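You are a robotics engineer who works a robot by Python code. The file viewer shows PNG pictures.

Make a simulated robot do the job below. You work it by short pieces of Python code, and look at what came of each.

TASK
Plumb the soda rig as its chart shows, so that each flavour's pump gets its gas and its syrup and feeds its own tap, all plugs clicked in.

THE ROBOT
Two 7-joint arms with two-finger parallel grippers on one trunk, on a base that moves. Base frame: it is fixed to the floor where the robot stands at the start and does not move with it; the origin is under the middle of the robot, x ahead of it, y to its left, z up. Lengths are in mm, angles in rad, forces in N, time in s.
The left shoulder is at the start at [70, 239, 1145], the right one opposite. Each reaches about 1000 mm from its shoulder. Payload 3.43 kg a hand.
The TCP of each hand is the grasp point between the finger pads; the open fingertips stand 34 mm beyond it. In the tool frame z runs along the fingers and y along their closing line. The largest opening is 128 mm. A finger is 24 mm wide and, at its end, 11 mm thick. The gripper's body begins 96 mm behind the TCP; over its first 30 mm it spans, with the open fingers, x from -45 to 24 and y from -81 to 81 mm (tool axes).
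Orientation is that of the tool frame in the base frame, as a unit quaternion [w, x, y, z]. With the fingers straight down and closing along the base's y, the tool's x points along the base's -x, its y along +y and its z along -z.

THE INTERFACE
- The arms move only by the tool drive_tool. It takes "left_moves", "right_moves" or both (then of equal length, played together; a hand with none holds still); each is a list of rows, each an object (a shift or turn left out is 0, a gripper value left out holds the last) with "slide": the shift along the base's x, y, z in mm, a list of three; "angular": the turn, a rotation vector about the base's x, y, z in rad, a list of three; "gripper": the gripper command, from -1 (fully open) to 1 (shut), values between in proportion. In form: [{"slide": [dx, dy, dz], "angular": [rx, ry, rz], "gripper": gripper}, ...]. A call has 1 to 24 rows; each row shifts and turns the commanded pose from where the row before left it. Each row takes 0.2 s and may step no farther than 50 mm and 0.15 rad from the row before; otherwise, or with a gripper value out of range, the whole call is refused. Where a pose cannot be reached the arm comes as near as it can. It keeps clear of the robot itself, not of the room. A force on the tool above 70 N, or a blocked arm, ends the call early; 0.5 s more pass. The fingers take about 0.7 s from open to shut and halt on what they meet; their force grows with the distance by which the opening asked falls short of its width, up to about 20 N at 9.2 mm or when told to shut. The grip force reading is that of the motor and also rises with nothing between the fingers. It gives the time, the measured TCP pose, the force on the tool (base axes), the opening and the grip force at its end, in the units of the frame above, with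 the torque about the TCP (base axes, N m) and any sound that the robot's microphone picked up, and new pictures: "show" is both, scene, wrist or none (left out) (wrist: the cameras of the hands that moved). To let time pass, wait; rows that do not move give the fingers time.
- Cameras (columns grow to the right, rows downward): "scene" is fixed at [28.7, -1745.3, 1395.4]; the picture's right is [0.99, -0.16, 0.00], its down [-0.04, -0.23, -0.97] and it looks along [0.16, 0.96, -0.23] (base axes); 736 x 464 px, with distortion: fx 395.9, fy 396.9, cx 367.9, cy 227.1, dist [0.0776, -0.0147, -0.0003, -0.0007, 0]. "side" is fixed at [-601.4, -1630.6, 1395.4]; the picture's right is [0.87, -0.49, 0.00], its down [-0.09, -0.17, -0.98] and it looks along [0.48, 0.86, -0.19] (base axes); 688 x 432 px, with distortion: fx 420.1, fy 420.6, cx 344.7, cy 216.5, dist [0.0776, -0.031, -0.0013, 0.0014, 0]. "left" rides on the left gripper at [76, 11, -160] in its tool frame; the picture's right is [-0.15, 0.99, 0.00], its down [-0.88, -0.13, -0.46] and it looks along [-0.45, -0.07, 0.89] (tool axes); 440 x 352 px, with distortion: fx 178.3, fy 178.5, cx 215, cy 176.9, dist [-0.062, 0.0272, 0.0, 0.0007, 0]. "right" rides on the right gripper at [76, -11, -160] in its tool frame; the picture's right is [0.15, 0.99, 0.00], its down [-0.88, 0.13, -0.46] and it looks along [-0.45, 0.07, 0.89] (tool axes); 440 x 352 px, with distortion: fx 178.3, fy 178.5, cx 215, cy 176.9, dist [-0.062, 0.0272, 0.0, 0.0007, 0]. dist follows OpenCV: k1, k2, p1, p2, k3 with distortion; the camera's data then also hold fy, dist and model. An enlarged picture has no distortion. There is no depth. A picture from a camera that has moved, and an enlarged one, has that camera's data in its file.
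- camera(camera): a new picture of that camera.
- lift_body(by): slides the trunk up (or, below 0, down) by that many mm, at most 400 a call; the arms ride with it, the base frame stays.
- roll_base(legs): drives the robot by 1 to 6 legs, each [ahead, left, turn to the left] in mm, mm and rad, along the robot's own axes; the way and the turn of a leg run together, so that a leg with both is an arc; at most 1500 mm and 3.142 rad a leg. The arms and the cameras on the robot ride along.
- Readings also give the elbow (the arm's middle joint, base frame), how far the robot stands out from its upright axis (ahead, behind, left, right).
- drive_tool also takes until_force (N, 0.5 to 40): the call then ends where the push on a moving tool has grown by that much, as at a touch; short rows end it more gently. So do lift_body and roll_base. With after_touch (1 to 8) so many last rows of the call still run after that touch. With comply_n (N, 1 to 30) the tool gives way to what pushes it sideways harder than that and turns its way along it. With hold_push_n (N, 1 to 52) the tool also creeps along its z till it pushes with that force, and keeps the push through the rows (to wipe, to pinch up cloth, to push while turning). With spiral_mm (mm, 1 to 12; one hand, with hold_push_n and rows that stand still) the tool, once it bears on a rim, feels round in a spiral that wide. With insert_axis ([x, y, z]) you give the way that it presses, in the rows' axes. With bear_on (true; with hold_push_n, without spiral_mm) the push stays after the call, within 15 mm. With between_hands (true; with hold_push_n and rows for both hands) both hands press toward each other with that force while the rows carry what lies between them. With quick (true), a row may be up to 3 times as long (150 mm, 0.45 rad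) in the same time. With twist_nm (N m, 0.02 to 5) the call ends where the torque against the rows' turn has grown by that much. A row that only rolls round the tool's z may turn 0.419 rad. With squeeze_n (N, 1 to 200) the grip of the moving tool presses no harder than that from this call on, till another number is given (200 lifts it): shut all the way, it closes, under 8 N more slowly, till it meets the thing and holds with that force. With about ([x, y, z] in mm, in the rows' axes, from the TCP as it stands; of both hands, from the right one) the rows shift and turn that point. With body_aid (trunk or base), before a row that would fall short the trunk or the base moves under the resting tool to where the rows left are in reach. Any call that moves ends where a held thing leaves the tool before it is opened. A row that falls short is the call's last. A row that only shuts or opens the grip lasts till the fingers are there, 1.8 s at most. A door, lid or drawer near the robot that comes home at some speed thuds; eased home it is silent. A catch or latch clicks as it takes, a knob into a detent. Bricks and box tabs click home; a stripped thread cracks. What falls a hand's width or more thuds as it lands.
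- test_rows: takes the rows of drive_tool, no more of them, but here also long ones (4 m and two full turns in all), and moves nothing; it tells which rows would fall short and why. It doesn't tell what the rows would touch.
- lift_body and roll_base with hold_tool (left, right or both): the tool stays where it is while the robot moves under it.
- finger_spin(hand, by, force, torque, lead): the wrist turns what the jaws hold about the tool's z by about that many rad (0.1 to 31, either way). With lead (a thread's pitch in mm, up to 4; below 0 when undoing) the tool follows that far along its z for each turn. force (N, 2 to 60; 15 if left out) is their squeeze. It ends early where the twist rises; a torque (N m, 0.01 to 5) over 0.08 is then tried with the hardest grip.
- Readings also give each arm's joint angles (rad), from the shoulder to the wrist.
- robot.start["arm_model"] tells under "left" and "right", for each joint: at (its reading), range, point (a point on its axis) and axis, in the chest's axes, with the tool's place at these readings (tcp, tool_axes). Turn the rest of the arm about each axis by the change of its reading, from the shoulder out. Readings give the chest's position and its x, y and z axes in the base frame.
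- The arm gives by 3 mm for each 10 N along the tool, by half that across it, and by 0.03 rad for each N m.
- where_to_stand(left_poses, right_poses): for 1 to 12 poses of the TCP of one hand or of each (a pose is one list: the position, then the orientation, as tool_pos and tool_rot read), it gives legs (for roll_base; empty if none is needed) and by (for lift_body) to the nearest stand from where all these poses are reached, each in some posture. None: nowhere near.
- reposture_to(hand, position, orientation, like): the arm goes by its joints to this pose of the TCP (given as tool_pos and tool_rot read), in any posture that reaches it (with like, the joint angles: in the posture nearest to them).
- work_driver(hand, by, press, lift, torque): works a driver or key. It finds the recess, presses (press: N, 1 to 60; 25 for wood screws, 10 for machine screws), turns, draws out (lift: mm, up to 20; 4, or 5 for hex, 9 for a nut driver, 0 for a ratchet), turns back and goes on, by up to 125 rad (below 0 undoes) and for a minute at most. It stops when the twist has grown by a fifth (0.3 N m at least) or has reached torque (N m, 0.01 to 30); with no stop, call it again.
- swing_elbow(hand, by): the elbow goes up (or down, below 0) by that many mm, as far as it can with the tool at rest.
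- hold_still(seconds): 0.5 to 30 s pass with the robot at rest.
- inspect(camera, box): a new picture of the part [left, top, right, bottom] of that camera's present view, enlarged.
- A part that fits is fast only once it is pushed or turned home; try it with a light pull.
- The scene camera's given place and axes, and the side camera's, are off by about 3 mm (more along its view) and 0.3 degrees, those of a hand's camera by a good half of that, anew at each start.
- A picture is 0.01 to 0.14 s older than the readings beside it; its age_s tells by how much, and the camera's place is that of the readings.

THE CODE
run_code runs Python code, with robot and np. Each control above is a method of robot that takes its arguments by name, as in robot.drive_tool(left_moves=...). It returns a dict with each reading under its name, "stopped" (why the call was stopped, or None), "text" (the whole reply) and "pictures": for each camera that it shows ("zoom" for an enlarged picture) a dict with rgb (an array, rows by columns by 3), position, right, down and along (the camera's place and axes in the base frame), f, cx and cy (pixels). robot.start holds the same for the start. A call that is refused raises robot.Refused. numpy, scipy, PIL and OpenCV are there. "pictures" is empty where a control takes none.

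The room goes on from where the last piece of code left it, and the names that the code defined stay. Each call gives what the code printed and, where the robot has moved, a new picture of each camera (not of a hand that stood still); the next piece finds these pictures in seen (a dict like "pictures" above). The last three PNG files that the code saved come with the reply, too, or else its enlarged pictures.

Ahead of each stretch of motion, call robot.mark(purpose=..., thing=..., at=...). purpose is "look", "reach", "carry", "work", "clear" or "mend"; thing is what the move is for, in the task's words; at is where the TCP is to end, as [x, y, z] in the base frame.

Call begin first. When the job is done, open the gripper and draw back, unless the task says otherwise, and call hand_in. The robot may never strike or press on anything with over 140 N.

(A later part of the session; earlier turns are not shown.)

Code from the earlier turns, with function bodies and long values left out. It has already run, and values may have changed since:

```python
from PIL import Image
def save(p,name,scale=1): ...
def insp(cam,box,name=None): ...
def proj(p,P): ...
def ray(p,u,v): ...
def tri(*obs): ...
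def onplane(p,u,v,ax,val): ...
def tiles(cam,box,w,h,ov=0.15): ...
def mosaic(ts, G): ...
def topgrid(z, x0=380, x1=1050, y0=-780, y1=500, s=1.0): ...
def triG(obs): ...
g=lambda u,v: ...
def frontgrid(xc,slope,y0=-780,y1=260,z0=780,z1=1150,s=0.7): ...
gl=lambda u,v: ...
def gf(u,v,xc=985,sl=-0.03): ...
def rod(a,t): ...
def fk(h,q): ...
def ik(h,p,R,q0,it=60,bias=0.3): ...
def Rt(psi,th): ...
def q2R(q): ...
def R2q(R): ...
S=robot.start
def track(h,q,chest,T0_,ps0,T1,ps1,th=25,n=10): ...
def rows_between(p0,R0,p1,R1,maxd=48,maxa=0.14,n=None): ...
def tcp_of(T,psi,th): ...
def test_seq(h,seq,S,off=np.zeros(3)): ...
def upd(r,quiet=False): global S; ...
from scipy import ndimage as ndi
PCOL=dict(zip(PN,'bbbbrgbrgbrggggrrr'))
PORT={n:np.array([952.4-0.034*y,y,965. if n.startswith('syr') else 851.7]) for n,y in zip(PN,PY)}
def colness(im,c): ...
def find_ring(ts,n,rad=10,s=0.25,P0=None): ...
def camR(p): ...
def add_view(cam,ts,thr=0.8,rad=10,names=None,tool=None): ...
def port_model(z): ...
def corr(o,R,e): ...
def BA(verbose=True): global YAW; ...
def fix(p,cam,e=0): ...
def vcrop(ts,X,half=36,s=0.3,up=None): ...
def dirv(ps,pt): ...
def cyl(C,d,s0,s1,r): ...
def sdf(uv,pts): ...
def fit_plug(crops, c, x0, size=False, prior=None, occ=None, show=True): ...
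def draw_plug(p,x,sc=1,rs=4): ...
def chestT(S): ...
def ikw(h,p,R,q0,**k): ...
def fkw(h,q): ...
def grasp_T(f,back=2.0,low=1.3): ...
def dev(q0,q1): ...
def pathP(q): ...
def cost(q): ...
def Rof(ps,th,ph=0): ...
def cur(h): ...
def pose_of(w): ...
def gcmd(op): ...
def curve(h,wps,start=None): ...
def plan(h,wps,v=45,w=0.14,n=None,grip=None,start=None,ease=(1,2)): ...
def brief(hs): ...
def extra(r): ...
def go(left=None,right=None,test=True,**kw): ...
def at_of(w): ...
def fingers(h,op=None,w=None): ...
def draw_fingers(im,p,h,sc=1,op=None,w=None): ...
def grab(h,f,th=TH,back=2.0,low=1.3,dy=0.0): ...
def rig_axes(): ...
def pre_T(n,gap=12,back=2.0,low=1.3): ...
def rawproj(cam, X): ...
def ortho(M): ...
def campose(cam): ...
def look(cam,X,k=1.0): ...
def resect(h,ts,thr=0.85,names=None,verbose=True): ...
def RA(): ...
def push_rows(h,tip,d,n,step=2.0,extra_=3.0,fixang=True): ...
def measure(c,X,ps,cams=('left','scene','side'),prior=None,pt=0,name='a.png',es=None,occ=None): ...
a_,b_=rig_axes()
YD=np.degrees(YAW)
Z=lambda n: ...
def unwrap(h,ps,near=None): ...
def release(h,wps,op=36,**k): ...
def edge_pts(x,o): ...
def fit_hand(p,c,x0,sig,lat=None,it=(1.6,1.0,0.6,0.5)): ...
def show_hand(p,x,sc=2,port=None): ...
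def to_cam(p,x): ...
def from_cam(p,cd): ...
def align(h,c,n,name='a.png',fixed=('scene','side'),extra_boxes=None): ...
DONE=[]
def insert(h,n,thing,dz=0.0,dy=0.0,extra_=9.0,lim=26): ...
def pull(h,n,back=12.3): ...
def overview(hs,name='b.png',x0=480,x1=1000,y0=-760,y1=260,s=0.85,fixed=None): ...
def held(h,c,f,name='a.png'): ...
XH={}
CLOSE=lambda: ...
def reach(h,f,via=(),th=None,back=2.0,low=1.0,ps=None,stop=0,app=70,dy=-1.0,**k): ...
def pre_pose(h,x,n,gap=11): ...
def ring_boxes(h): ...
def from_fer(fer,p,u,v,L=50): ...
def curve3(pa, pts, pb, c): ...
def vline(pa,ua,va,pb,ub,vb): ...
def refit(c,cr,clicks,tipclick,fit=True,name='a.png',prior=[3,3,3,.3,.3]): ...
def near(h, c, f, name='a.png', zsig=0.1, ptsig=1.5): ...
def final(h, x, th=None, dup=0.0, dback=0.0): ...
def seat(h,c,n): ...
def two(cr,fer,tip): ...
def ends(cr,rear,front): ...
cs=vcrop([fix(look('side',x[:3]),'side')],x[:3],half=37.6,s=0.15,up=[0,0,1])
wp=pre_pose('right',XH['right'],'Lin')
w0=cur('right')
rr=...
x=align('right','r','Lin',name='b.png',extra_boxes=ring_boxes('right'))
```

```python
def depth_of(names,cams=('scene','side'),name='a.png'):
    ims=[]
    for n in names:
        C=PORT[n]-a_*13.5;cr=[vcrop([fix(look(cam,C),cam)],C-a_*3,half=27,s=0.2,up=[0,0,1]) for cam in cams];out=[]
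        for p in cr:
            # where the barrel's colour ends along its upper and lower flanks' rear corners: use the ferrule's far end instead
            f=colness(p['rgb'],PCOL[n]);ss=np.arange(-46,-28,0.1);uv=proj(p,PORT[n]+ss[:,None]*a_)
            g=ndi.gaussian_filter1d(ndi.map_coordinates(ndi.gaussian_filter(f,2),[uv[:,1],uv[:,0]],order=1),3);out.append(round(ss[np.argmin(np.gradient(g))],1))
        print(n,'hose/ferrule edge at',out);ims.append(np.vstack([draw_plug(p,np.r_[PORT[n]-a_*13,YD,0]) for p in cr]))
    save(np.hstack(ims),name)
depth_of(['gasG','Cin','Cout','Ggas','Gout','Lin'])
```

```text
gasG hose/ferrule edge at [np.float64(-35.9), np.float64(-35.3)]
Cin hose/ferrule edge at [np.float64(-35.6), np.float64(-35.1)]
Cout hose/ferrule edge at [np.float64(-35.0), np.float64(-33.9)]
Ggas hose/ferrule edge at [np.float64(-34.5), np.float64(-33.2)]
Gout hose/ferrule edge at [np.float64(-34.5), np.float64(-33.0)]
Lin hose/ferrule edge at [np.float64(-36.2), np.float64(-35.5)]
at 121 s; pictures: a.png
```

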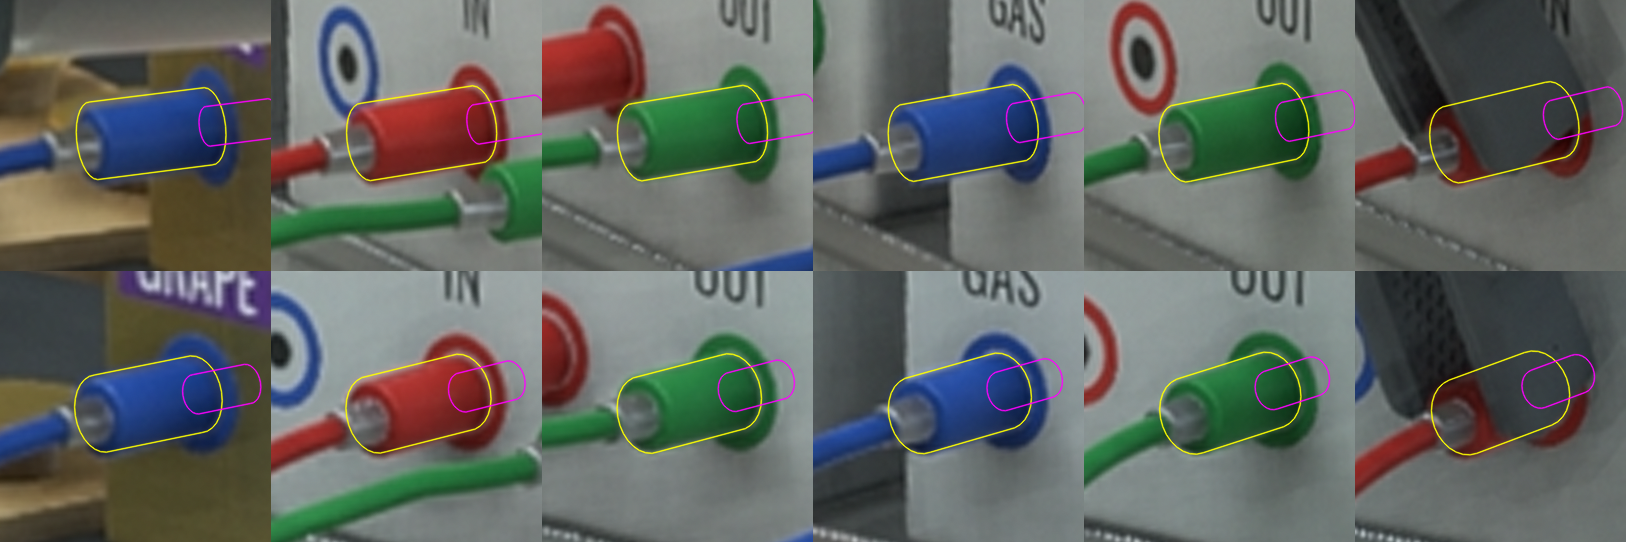

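```python
robot.mark(purpose='work',thing='press the red plug fully home in the lemon pump IN port',at=(np.array(S['right_tool_pos'])+[-3,0,-3]).round(1).tolist())
r=go(right=[{'gripper':gcmd(24)},dict(slide=(-a_*0.7+[0,0,-3.0]).tolist())]+CLOSE()+[dict(slide=(a_*2.2).tolist()) for i in range(5)]+Z(1))
save(seat('right','r','Lin'),'b.png')
depth_of(['Lin'])
```

```text
t=124.0 stop=None
 right T[ 956.82 -434.41  849.95    1.83   25.65   -0.3 ] F[-19.9, -1.4, 3.1] tq[-0.02, 0.51, -0.02] op 14.8 gf 20.3 q[ 1.48  0.98 -1.56  1.42  1.33 -1.09  0.46] elb[ 522. -549. 1118.]
Lin front face rel [-0.16 -0.09 -0.3 ] [ 1.1  -1.32]
Lin hose/ferrule edge at [np.float64(-34.1), np.float64(-32.6)]
at 124 s; pictures: scene, side, b.png, a.png
```

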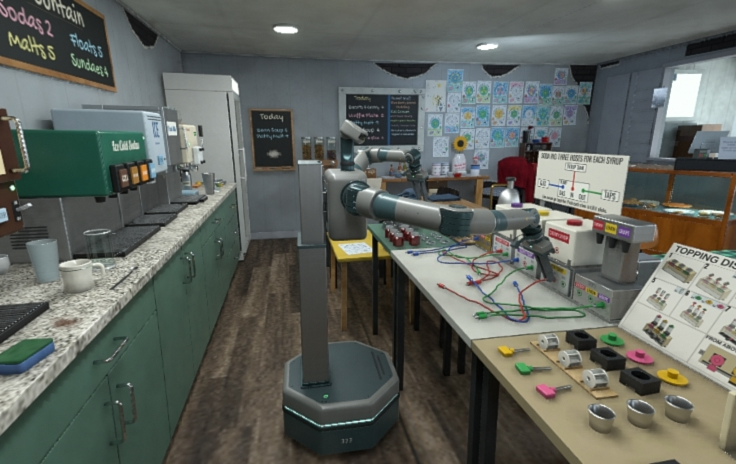

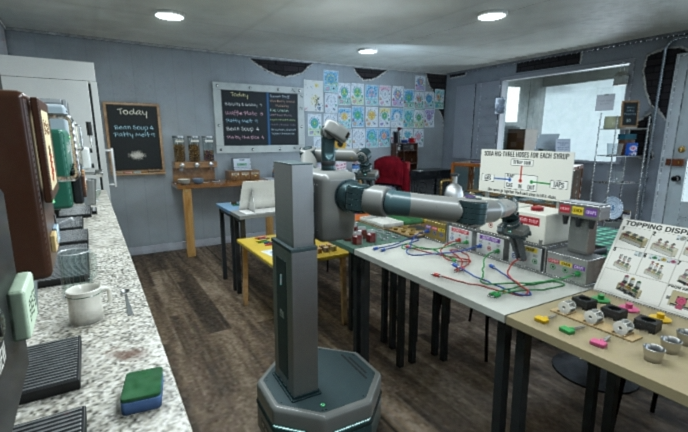

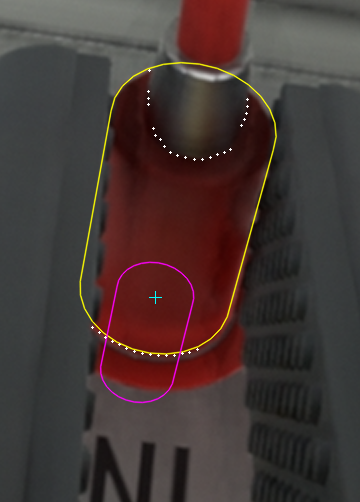

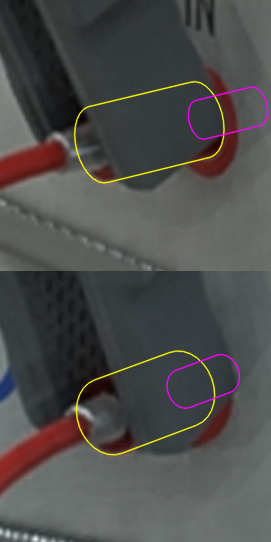

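```python
DONE.remove('Lin')
pull('right','Lin',13.3)
save(seat('right','r','Lin'),'b.png')
X=np.array([620,-590,808.])
cr=[vcrop([fix(look(cam,X),cam)],X,half=60,s=0.2,up=[0,0,1]) for cam in ('scene','side')]
save(np.hstack([p['rgb'][150:450] for p in cr]),'a.png')
```

```text
t=124.8 stop=None
 right T[ 956.67 -433.23  849.42    1.91   27.06   -0.58] F[3.8, -3.3, 0.7] tq[-0.08, -0.11, -0.12] op 14.8 gf 19.8 q[ 1.48  1.01 -1.56  1.47  1.3  -1.08  0.5 ] elb[ 518. -554. 1117.]
pull 3.7 N, moved [-0.11  1.18 -0.53]
HOLDS ['tapG', 'Gout', 'Ggas', 'Cout', 'Cin', 'gasG', 'Lin']
Lin front face rel [-0.78 -0.25  0.03] [0.89 0.12]
at 125 s; pictures: scene, side, b.png, a.png
```

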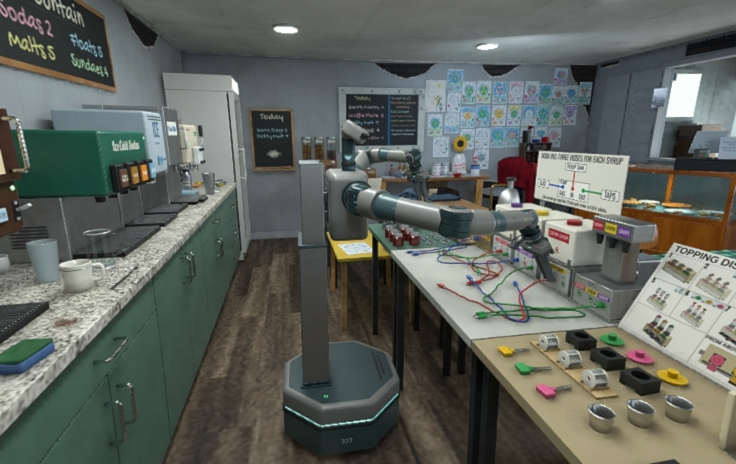

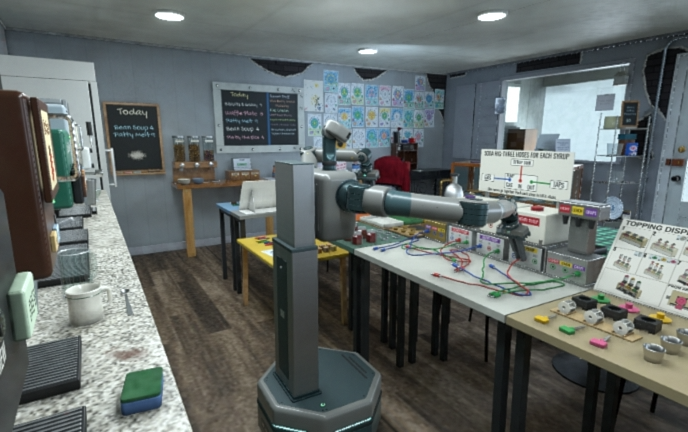

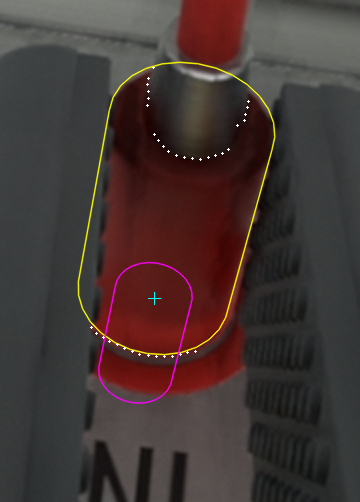

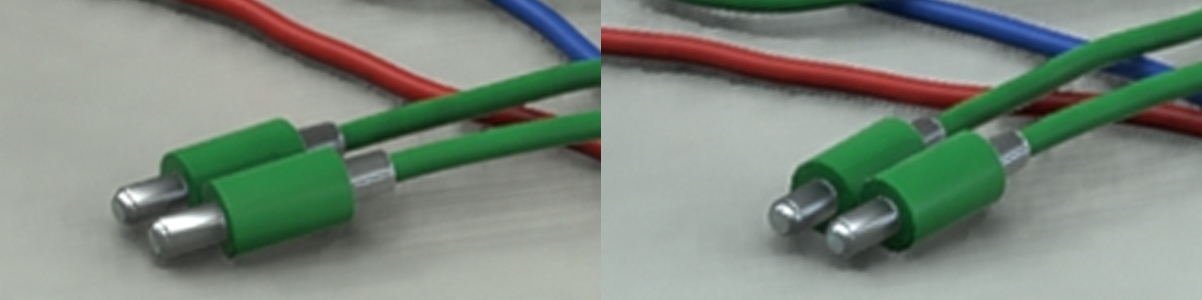

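```python
g3a=two(cr,[(338,137+150),(938-601,126+150)],[(121,207+150),(779-601,217+150)])
g3b=two(cr,[(390,167+150),(1024-601,143+150)],[(159,241+150),(838-601,243+150)])
X=np.array([855,-395,808.]);cr2=[vcrop([fix(look(cam,X),cam)],X,half=42,s=0.25,up=[0,0,1] if cam!='right' else [1,0,0]) for cam in ('right','scene','side')]
fB2a,e=fit_plug(cr2,'b',[857,-385,808,55,0]);print(fB2a,e)
save(np.hstack([draw_plug(p,fB2a) for p in cr2]),'a.png')
```

```text
[ 604.01 -594.61  809.49  179.55   -6.69] len 48.3 [0.49, 0.49] [0.3, 0.3]
[ 604.79 -612.93  809.53  169.48  -11.75] len 48.3 [0.13, 0.13] [0.05, 0.05]
[ 863.61 -357.71  806.89   71.55   -0.42    7.8    25.7 ] 0.2016819685844493
at 125 s; pictures: a.png
```

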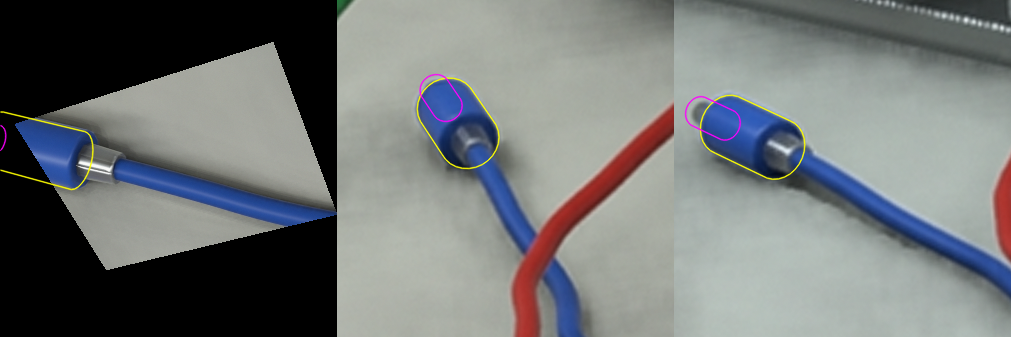

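```python
def leave(h,op=32,lift=75):
    w=cur(h);R=Rof(*w[3:6]);up=w.copy();up[:3]+=-R[:,2]*lift-a_*15
    return [dict(slide=[0,0,0],gripper=gcmd(op)),dict(slide=[0,0,0])],up
o,up=leave('right',30);fB2a[2]=807.5
rr=o+reach('right',fB2a,via=[up,[855,-400,925,45,25]],stop=24,app=50,th=25)
robot.mark(purpose='reach',thing='blue hose plug',at=reach.at)
r=go(right=rr)
x=near('right','b',fB2a)
```

```text
t=129.6 stop=None
 right T[ 856.8  -368.69  827.79   71.19   25.      0.59] F[-0.4, 0.1, 0.3] tq[0.02, 0.01, -0.01] op 29.8 gf 0.2 q[ 1.38  1.06 -1.46  1.43  1.84 -1.24 -0.95] elb[ 494. -568. 1100.]
near [ 863.2  -358.48  807.49   72.45   -0.72] 0.1 shift [-0.41 -0.77 -0.01  0.9  -0.3 ]
at 130 s; pictures: scene, right, side, a.png
```

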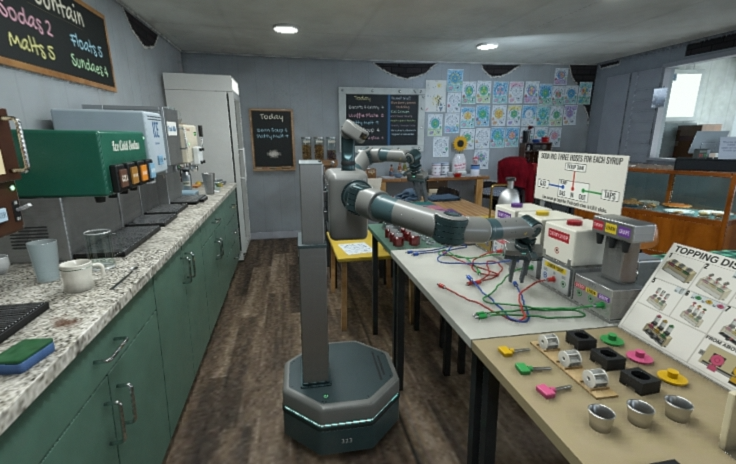

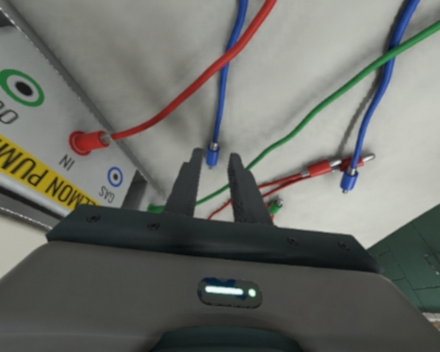

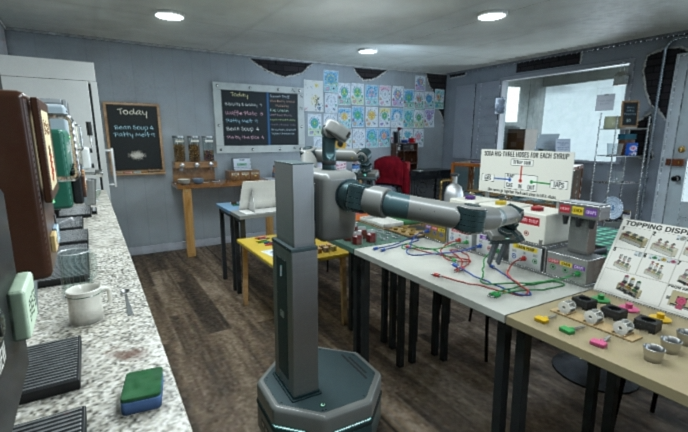

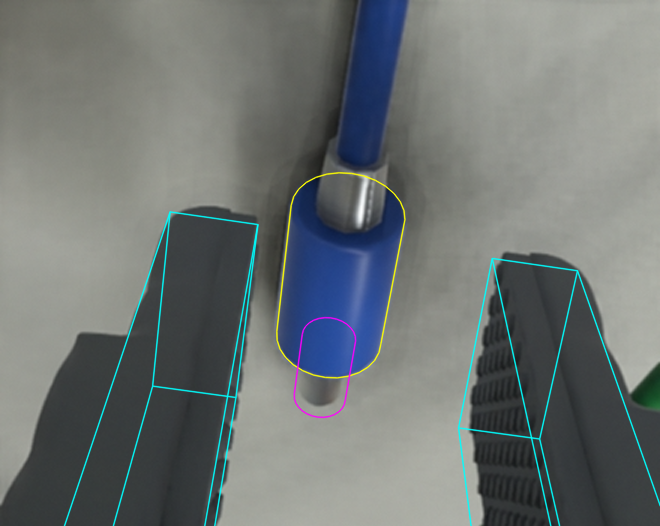

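```python
r=go(right=final('right',x,dup=-0.3,dback=0.5))
held('right','b',x,name='b.png')
assert 13<S['right_opening']<16.5
wp=pre_pose('right',XH['right'],'Lgas');w0=cur('right');print(wp)
rr=plan('right',[[w0[0],w0[1]-3,850,62,25],[*(wp[:3]-a_*45+[0,5,12]),10,wp[4]],wp],v=35,ease=(1,2))
robot.mark(purpose='carry',thing='blue hose plug to the lemon pump GAS',at=at_of(wp))
r=go(right=rr)
x=align('right','b','Lgas',name='b.png',extra_boxes=ring_boxes('right'))
```

```text
T aim [ 863.1  -361.24  806.17] corner z 801.1
['left_mean force: [-0.27, 0.35, 0.13]', 'right_mean force: [0.3, 0.23, -0.12]']
t=131.0 stop=None
 right T[ 862.8  -360.64  805.62   72.52   25.14   -0.1 ] F[0.2, 0.0, 0.1] tq[0.0, -0.01, -0.02] op 14.6 gf 19.6 q[ 1.34  1.03 -1.46  1.41  1.83 -1.2  -0.98] elb[ 497. -563. 1089.]
held [ 861.79 -361.11  807.5    72.67   -1.99] [  0.17 -16.14 206.3 ] rms 0.57 vs T [-0.75  0.82  1.88]
[ 934.59 -382.64  847.71    1.7    27.14]
t=133.7 stop=None
 right T[ 934.08 -383.3   847.43    2.06   26.71   -0.25] F[-1.5, 0.1, -0.4] tq[-0.03, 0.0, 0.02] op 14.6 gf 19.8 q[ 1.48  1.   -1.57  1.62  1.24 -1.12  0.66] elb[ 516. -553. 1117.]
resect ['Gin', 'Lout', 'tapC', 'tapL'] [ 1.32  1.03 -0.39] [-0.65  0.36  0.01] rms 0.16
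carried [-9.8  -1.09  1.34] [ 2.08 -0.25] | refit tip [-10.15  -1.28   1.08] [ 1.81 -0.76] rms 0.48
at 134 s; pictures: scene, right, side, b.png
```

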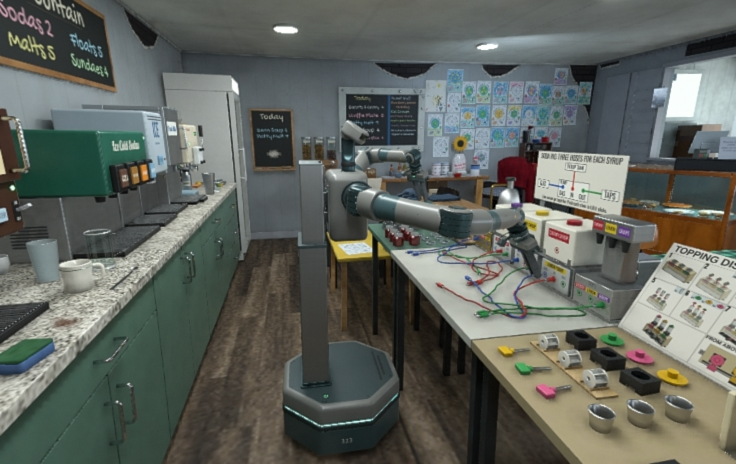

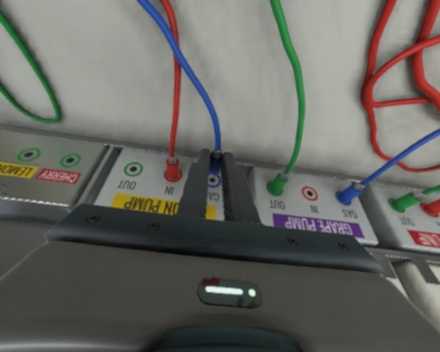

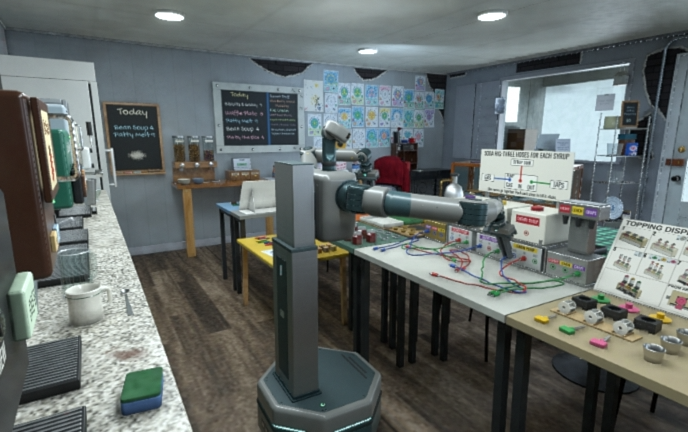

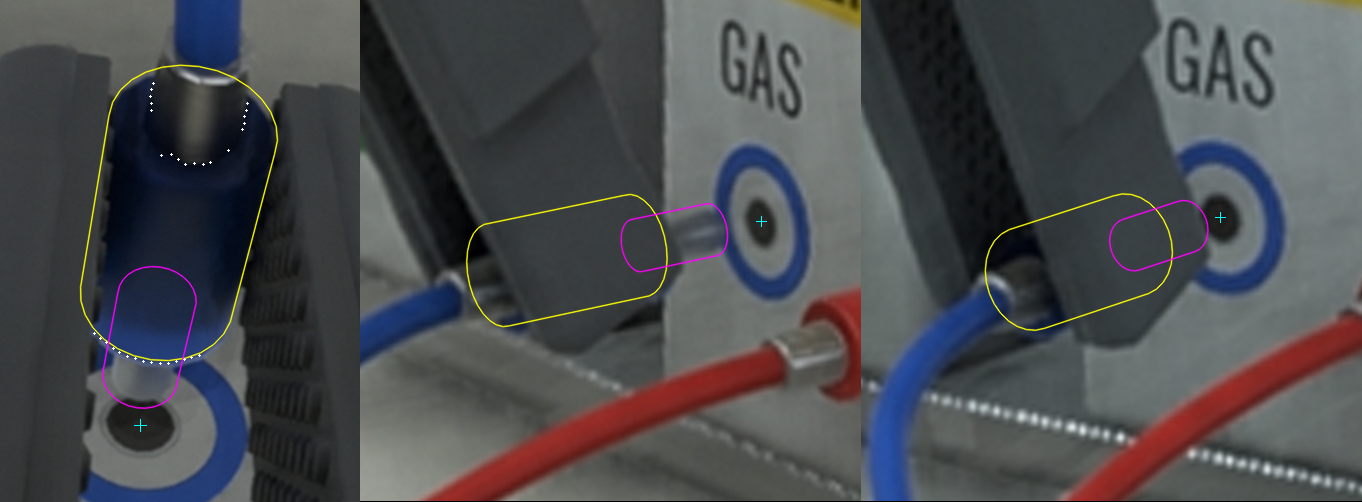

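```python
pull.__defaults__=(12.3,)
insert('right','Lgas','blue plug into the lemon pump GAS port',dz=-0.5)
save(seat('right','b','Lgas'),'a.png')
X=np.array([620,-590,808.])
cr=[vcrop([fix(look(cam,X),cam)],X,half=60,s=0.2,up=[0,0,1]) for cam in ('scene','side')]
save(np.hstack([p['rgb'][150:450] for p in cr]),'b.png')
```

```text
['heard: snap']
t=136.6 stop=None
 right T[ 955.86 -381.39  847.67    1.87   26.13    0.04] F[-23.0, -1.0, 0.0] tq[-0.03, 0.69, 0.01] op 14.6 gf 19.7 q[ 1.48  0.94 -1.56  1.51  1.27 -1.12  0.6 ] elb[ 538. -537. 1114.]
moved [21.84  1.26  0.25] need 24.2
t=137.6 stop=None
 right T[ 956.32 -380.43  846.45    1.82   27.54   -0.21] F[3.6, -2.3, -2.7] tq[-0.1, 0.01, -0.08] op 14.6 gf 19.6 q[ 1.47  0.96 -1.55  1.55  1.24 -1.1   0.63] elb[ 532. -543. 1113.]
pull 3.5 N, moved [ 0.48  0.95 -1.22]
HOLDS ['tapG', 'Gout', 'Ggas', 'Cout', 'Cin', 'gasG', 'Lin', 'Lgas']
Lgas front face rel [-1.37  0.19  0.2 ] [2.06 0.89]
at 138 s; pictures: scene, right, side, a.png, b.png
```

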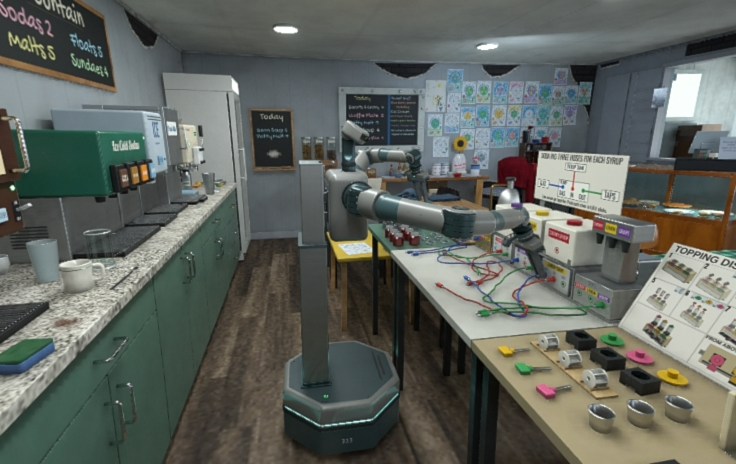

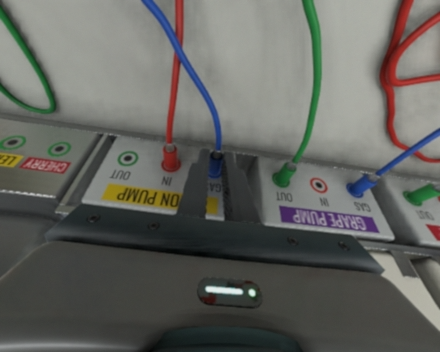

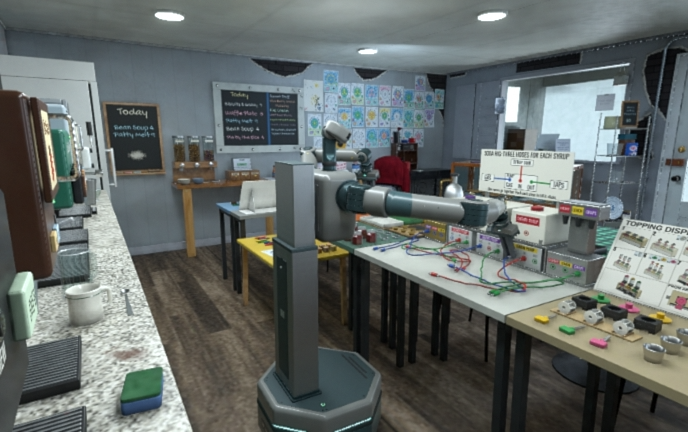

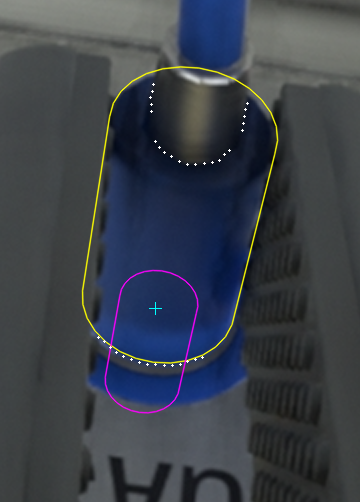

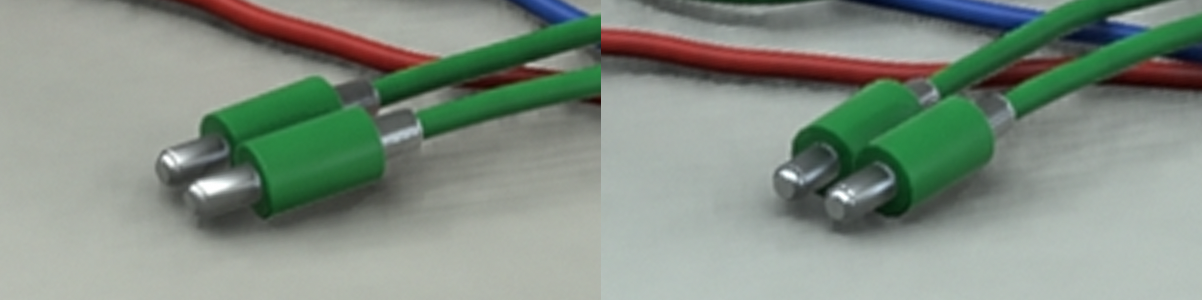

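```python
robot.mark(purpose='work',thing='press the blue plug fully home in the lemon pump GAS port',at=(np.array(S['right_tool_pos'])+a_).round(1).tolist())
r=go(right=[dict(slide=(a_*s).tolist()) for s in (5,4,3,2,1.5)]+Z(1))
save(seat('right','b','Lgas'),'a.png')
r=go(right=[dict(slide=(-a_*6).tolist()) for s in range(2)])
save(seat('right','b','Lgas'),'b.png')
g3a=two(cr,[(375,94+150),(930-601,85+150)],[(166,170+150),(786-601,187+150)])
g3b=two(cr,[(419,124+150),(1006-601,104+150)],[(195,202+150),(836-601,209+150)])
```

```text
t=139.2 stop=None
 right T[ 959.87 -382.34  846.88    1.8    25.76   -0.18] F[-27.3, -0.4, 2.1] tq[-0.01, 0.7, 0.01] op 15.0 gf 19.9 q[ 1.47  0.93 -1.55  1.48  1.27 -1.12  0.59] elb[ 542. -535. 1115.]
Lgas front face rel [-0.46 -0.   -0.19] [ 2.28 -0.8 ]
t=140.0 stop=None
 right T[ 960.17 -382.16  846.12    1.88   27.07   -0.45] F[0.1, -1.9, -2.0] tq[-0.1, 0.15, -0.05] op 15.0 gf 20.1 q[ 1.46  0.95 -1.55  1.53  1.23 -1.1   0.62] elb[ 536. -540. 1116.]
Lgas front face rel [-1.21  0.14  0.17] [2.19 0.76]
[ 620.37 -580.22  809.14 -175.9    -7.46] len 49.3 [0.86, 0.86] [0.12, 0.12]
[ 619.88 -597.43  809.18  175.45  -10.81] len 49.1 [0.49, 0.49] [0.05, 0.05]
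at 140 s; pictures: scene, right, side, a.png, b.png
```

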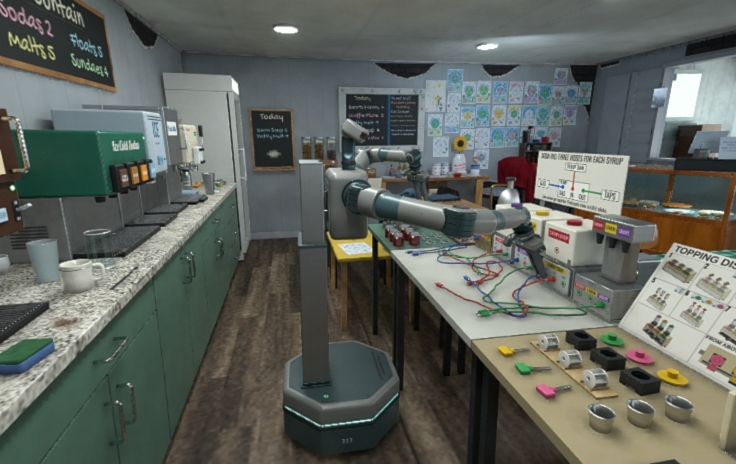

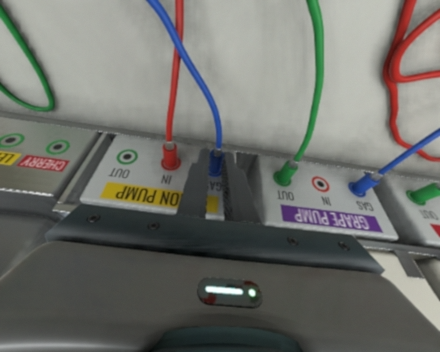

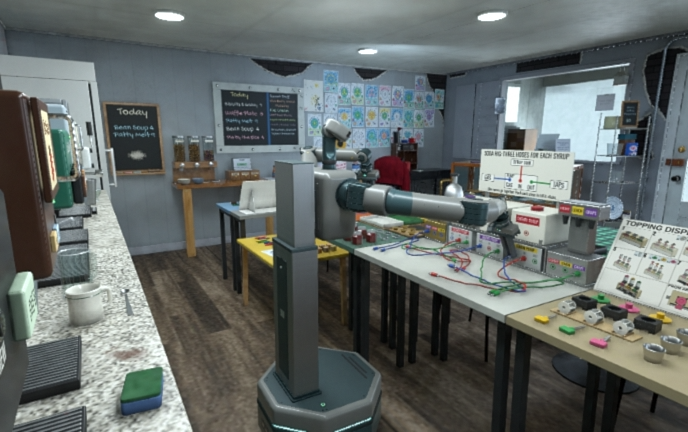

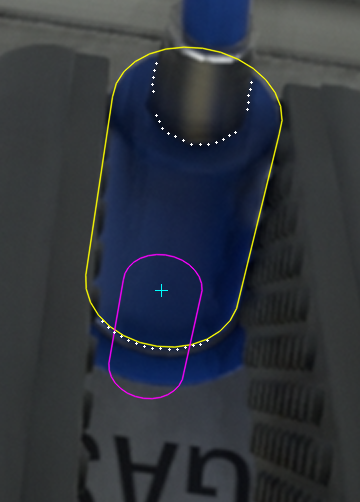

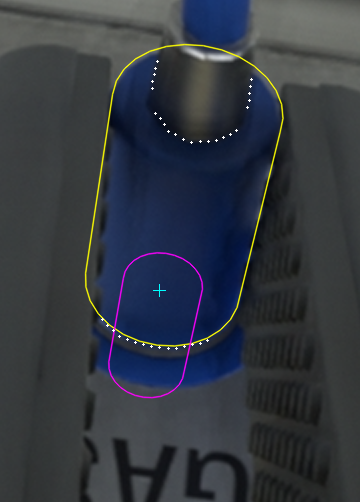

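```python
g3a[3]=184.1
o,up=leave('right',30)
Th=g3a[:3]-42*dirv(184,0);Th[2]=814;R=Rt(183,25)
rr=o+plan('right',[up,[830,-450,950,50,25],[720,-560,940,140,25],[*(Th-70*R[:,2]),180,25],[*(Th-32*R[:,2]),183,25]],w=0.148,grip=(11,0.6),ease=(1,2))
print(len(rr))
robot.mark(purpose='reach',thing='green hose plug lying against its twin',at=at_of([*Th,183,25]))
r=go(right=rr)
X=g3a[:3]+[20,-8,3]
cr=[vcrop([fix(look(cam,X,1.3),cam)],X,half=60,s=0.24,up=[0,0,1] if cam!='right' else [1,0,0]) for cam in ('right','scene','side')]
save(np.hstack([draw_plug(dict(p,rgb=draw_plug(p,g3a)),g3b) for p in cr]),'a.png')
```

```text
26
t=146.8 stop=None
 right T[ 672.56 -574.98  845.23  182.62   25.55    0.35] F[-0.3, -0.2, -0.7] tq[0.04, 0.01, 0.01] op 10.6 gf 0.0 q[ 1.44  1.18 -1.53  1.36  1.59 -1.92 -3.01] elb[ 450. -590. 1122.]
at 147 s; pictures: scene, right, side, a.png
```

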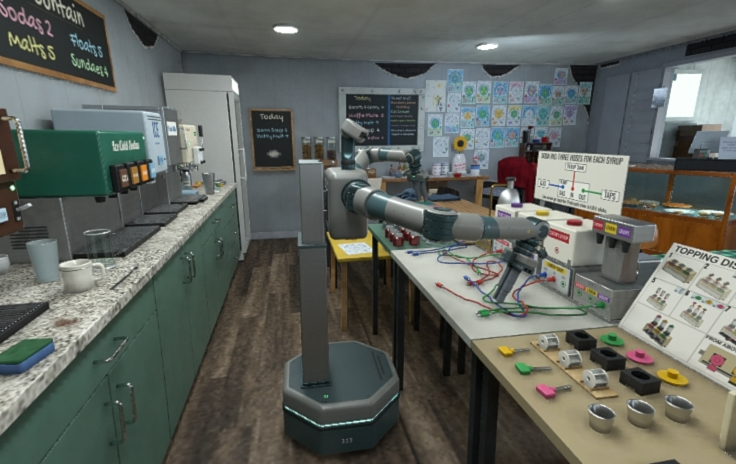

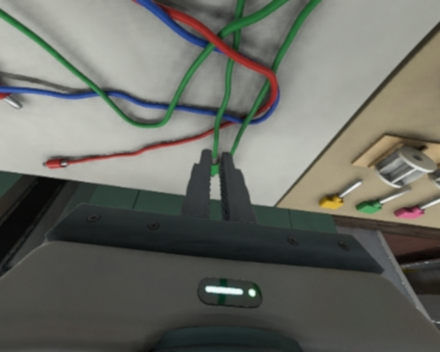

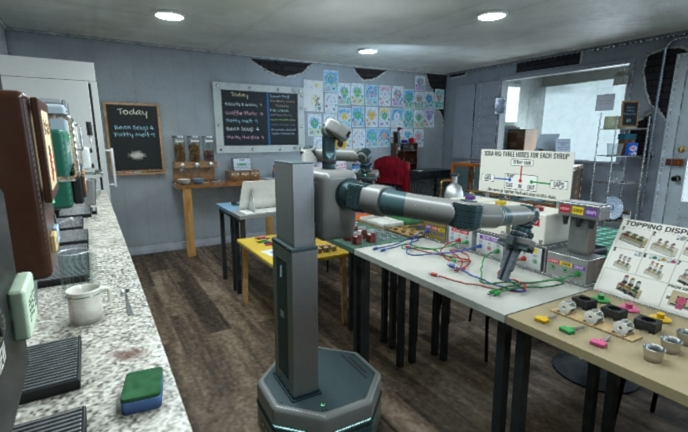

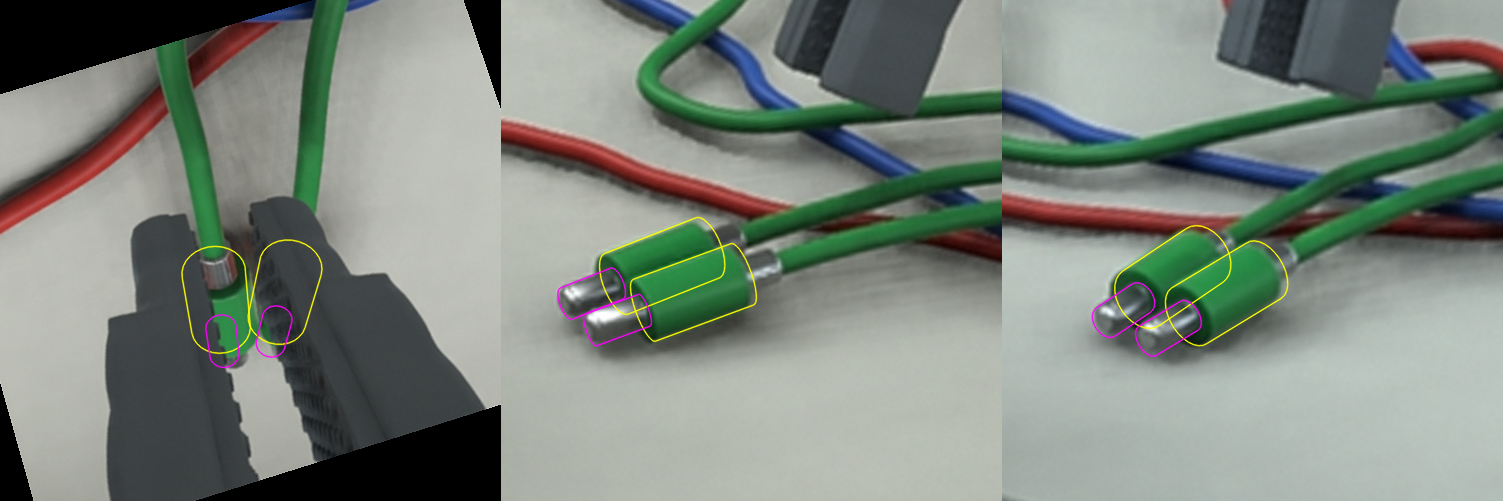

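```python
def curve3(pa,pts,pb,c,zr=(803,830)):
    out=[]
    for u,v in pts:
        zs=np.arange(*zr,0.25);P=np.array([onplane(pa,u,v,2,z) for z in zs]);sc=1
        for q in pb:
            uv=proj(q,P);sc=sc*ndi.map_coordinates(ndi.gaussian_filter(colness(q['rgb'],c).clip(0,.12),6),[uv[:,1],uv[:,0]],order=1)
        i=np.argmax(sc);out.append(P[i]);print(P[i],round(sc[i]/0.12**len(pb),2))
    return np.array(out)
Ha=curve3(cr[0],[(208,235),(203,200),(196,160),(186,120),(175,80)],cr[1:],'g',(808,822))
Hb=curve3(cr[0],[(308,190),(312,150),(316,110),(322,60)],cr[1:],'g',(808,822))
print([onplane(cr[0],u,v,2,803).round() for u,v in [(10,215),(90,155),(150,105),(220,52)]])
print(tri((cr[0],213,255),(cr[1],744-501,236),(cr[2],1232-1002,240)))
```

```text
[ 647.37 -578.21  812.25] 0.85
[ 658.95 -577.36  812.5 ] 0.89
[ 671.71 -576.12  813.25] 0.87
[ 682.6  -574.48  812.75] 0.86
[ 692.97 -572.73  812.5 ] 0.83
[ 660.86 -600.9   815.5 ] 0.94
[ 672.81 -601.25  815.75] 0.93
[ 683.94 -601.58  816.  ] 0.89
[ 696.36 -602.3   815.75] 0.9
[array([ 653., -534.,  803.]), array([ 668., -554.,  803.]), array([ 680., -568.,  803.]), array([ 692., -583.,  803.])]
(array([ 642.14, -579.91,  812.6 ]), [1.24, 0.74, 0.51])
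at 147 s; pictures: none, as the robot has not moved
```

```python
Th=np.array([660,-578.0,813.3])
rr=plan('right',[[*Th,182,25]],v=16,ease=(0,1))+Z(1)+[{'slide':[0,0,0],'gripper':gcmd(o_)} for o_ in (35,58,78)]+Z(1)
robot.mark(purpose='work',thing='part the two green plugs',at=at_of([*Th,182,25]))
r=go(right=rr)
cr=[vcrop([fix(look(cam,X,1.3),cam)],X,half=60,s=0.24,up=[0,0,1] if cam!='right' else [1,0,0]) for cam in ('right','scene','side')]
save(np.hstack([draw_plug(p,g3a) for p in cr]),'a.png')
```

```text
['left_mean force: [-0.1, 0.01, 0.0]', 'right_mean force: [0.06, -0.04, -0.02]']
t=148.8 stop=None
 right T[ 662.18 -578.4   813.16  182.17   25.29   -0.25] F[0.5, 0.1, -0.8] tq[-0.04, -0.02, -0.01] op 78.1 gf 0.0 q[ 1.34  1.2  -1.48  1.37  1.58 -1.86 -3.01] elb[ 439. -597. 1109.]
at 149 s; pictures: scene, right, side, a.png
```

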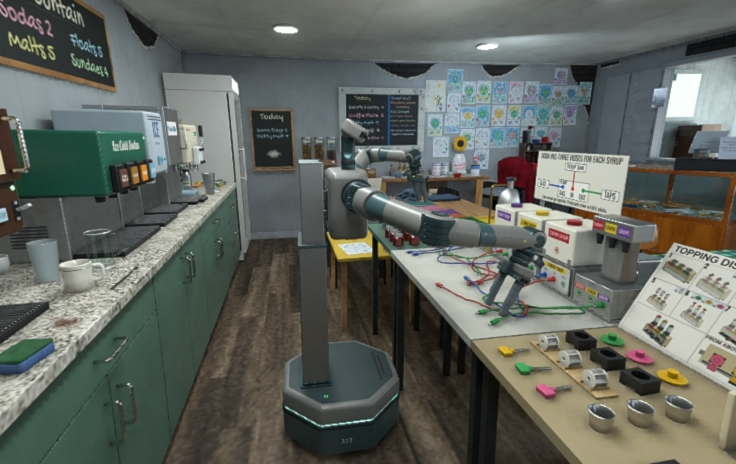

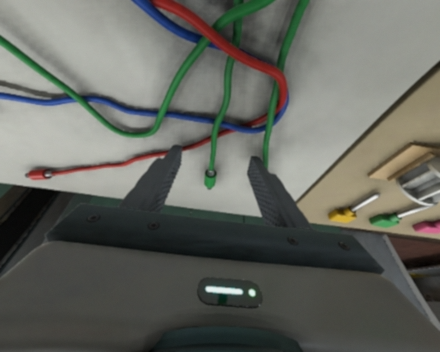

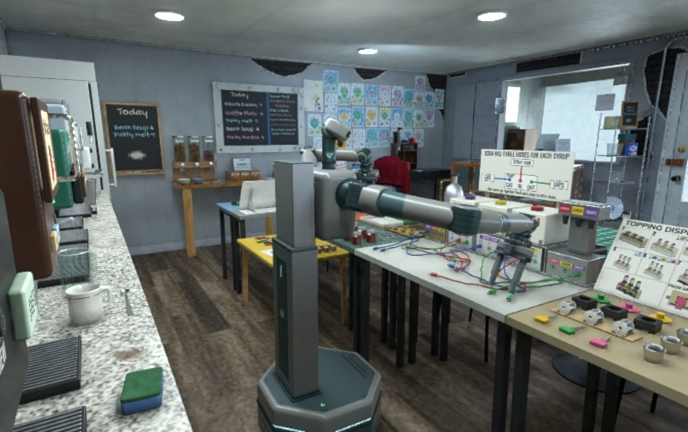

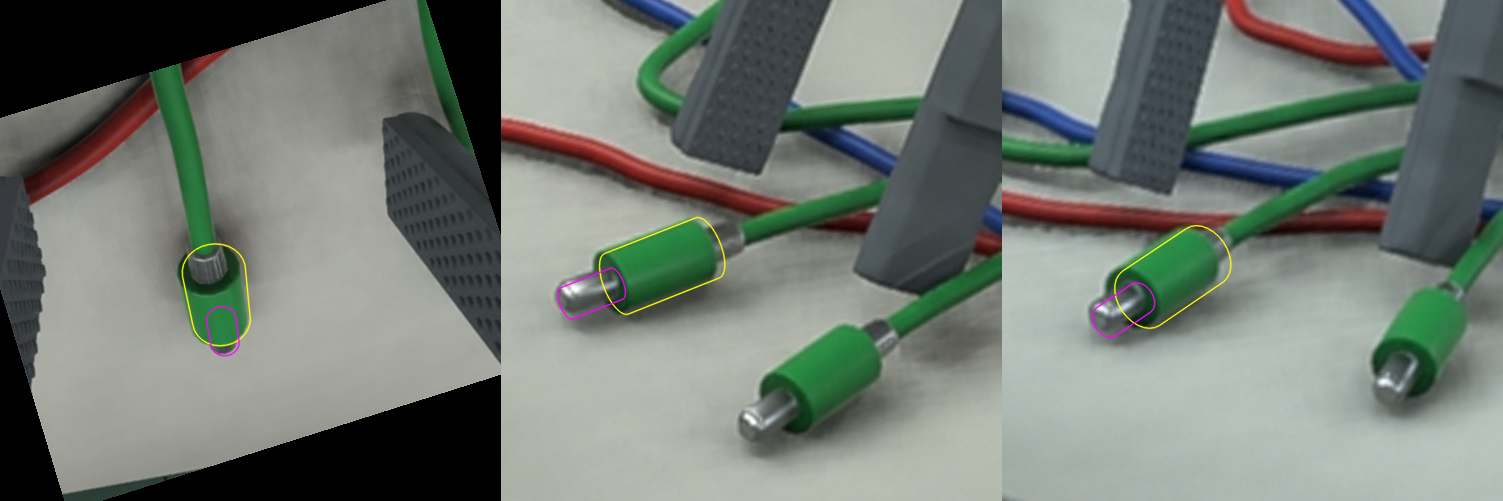

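```python
fa=measure('g',g3a[:3],185,cams=('right','scene','side'),pt=-7)
near.z=fix(look('right',fa[:3]),'right')
xa=fa.copy();xa[3]=min(fa[3],184)
rr=final('right',xa,th=21,dback=0.7,dup=-0.2);rr[0]['gripper']=gcmd(34)
robot.mark(purpose='reach',thing='green hose plug',at=at_of([*grasp_T(fa),184,21]))
r=go(right=rr)
held('right','g',fa,name='b.png')
```

```text
fit [ 618.96 -579.12  808.98  185.01   -5.69] 0.21
T aim [ 623.7  -577.46  807.75] corner z 803.4
['left_mean force: [-0.2, 0.06, -0.04]', 'right_mean force: [-0.16, -0.04, 0.29]']
t=150.8 stop=None
 right T[ 620.39 -578.65  807.71  184.26   20.76    0.27] F[0.6, -0.5, 1.3] tq[-0.06, 0.02, 0.04] op 14.4 gf 20.3 q[ 1.3   1.34 -1.47  1.6   1.56 -1.77 -2.96] elb[ 383. -619. 1119.]
held [ 620.27 -578.75  808.97  184.7    -6.85] [  0.44 -17.98 205.77] rms 0.78 vs T [0.13 0.09 1.26]
at 151 s; pictures: scene, right, side, a.png, b.png
```

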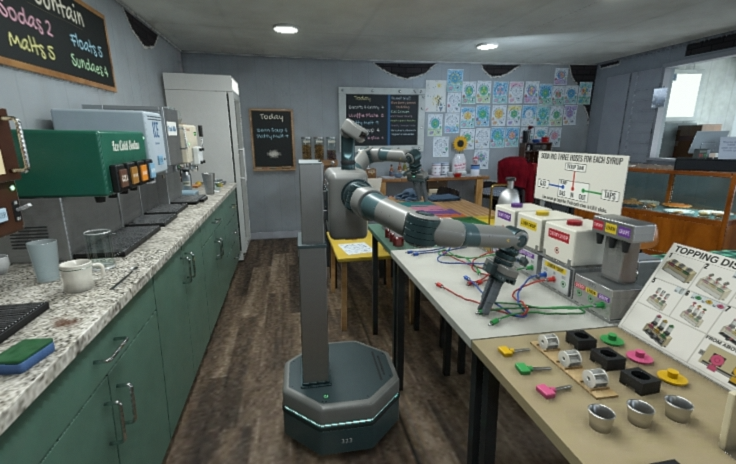

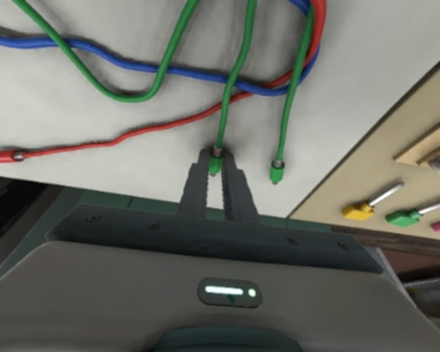

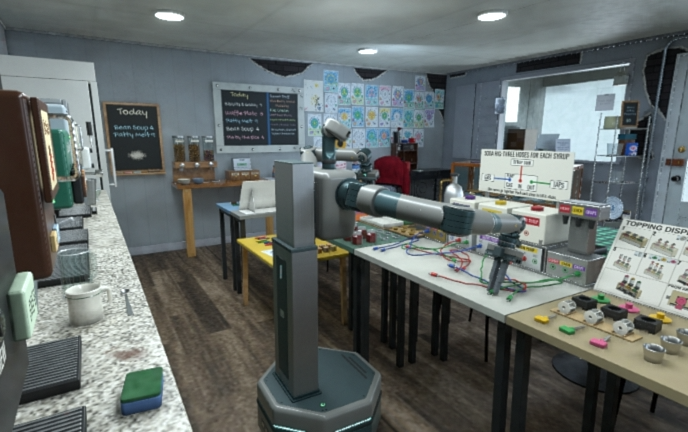

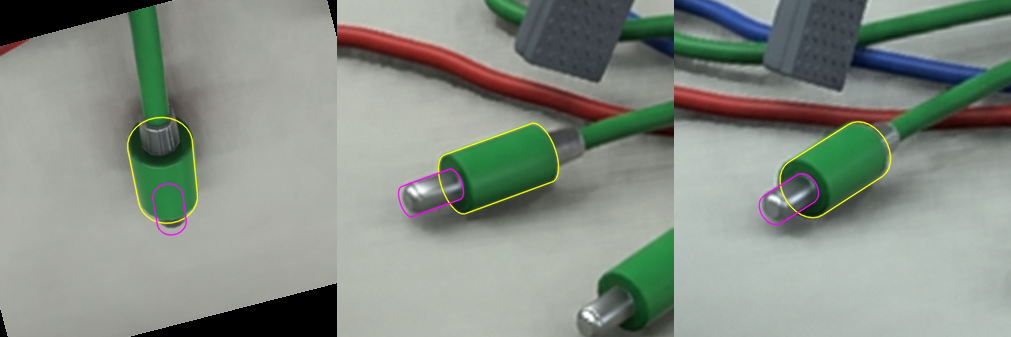

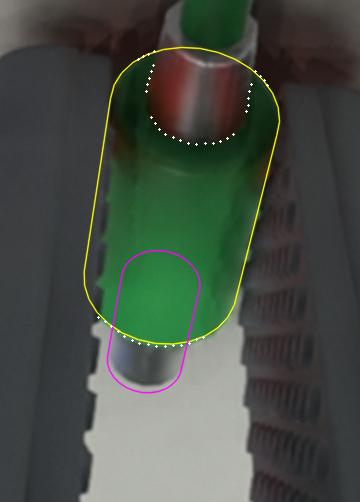

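```python
wp=pre_pose('right',XH['right'],'tapL');print(wp)
rr=plan('right',[[612,-570,890,165,22],[640,-545,985,125,24],[780,-565,985,55,26],[*(wp[:3]-a_*55+[0,3,22]),9,wp[4]],wp],v=45,w=0.148,ease=(1,1))
print(len(rr))
robot.mark(purpose='carry',thing='green hose plug to the LEMON tap',at=at_of(wp))
r=go(right=rr)
x=align('right','g','tapL',name='b.png',extra_boxes=ring_boxes('right'))
```

```text
[ 940.83 -620.81  848.3     1.7    27.62]
23
t=156.8 stop=None
 right T[ 943.48 -619.68  848.29    1.88   27.29    0.01] F[-0.2, 0.5, 0.5] tq[0.02, 0.04, -0.02] op 14.3 gf 20.0 q[ 1.4   1.1  -1.44  1.06  1.55 -1.03 -0.09] elb[ 482. -575. 1113.]
resect ['Lout'] [ 0.34  0.12 -0.18] [-0.15  0.47  0.04] rms 0.07
carried [-11.72   0.54   1.11] [ 2.16 -0.17] | refit tip [-12.35   0.55   0.94] [ 2.18 -0.57] rms 0.71
at 157 s; pictures: scene, right, side, b.png
```

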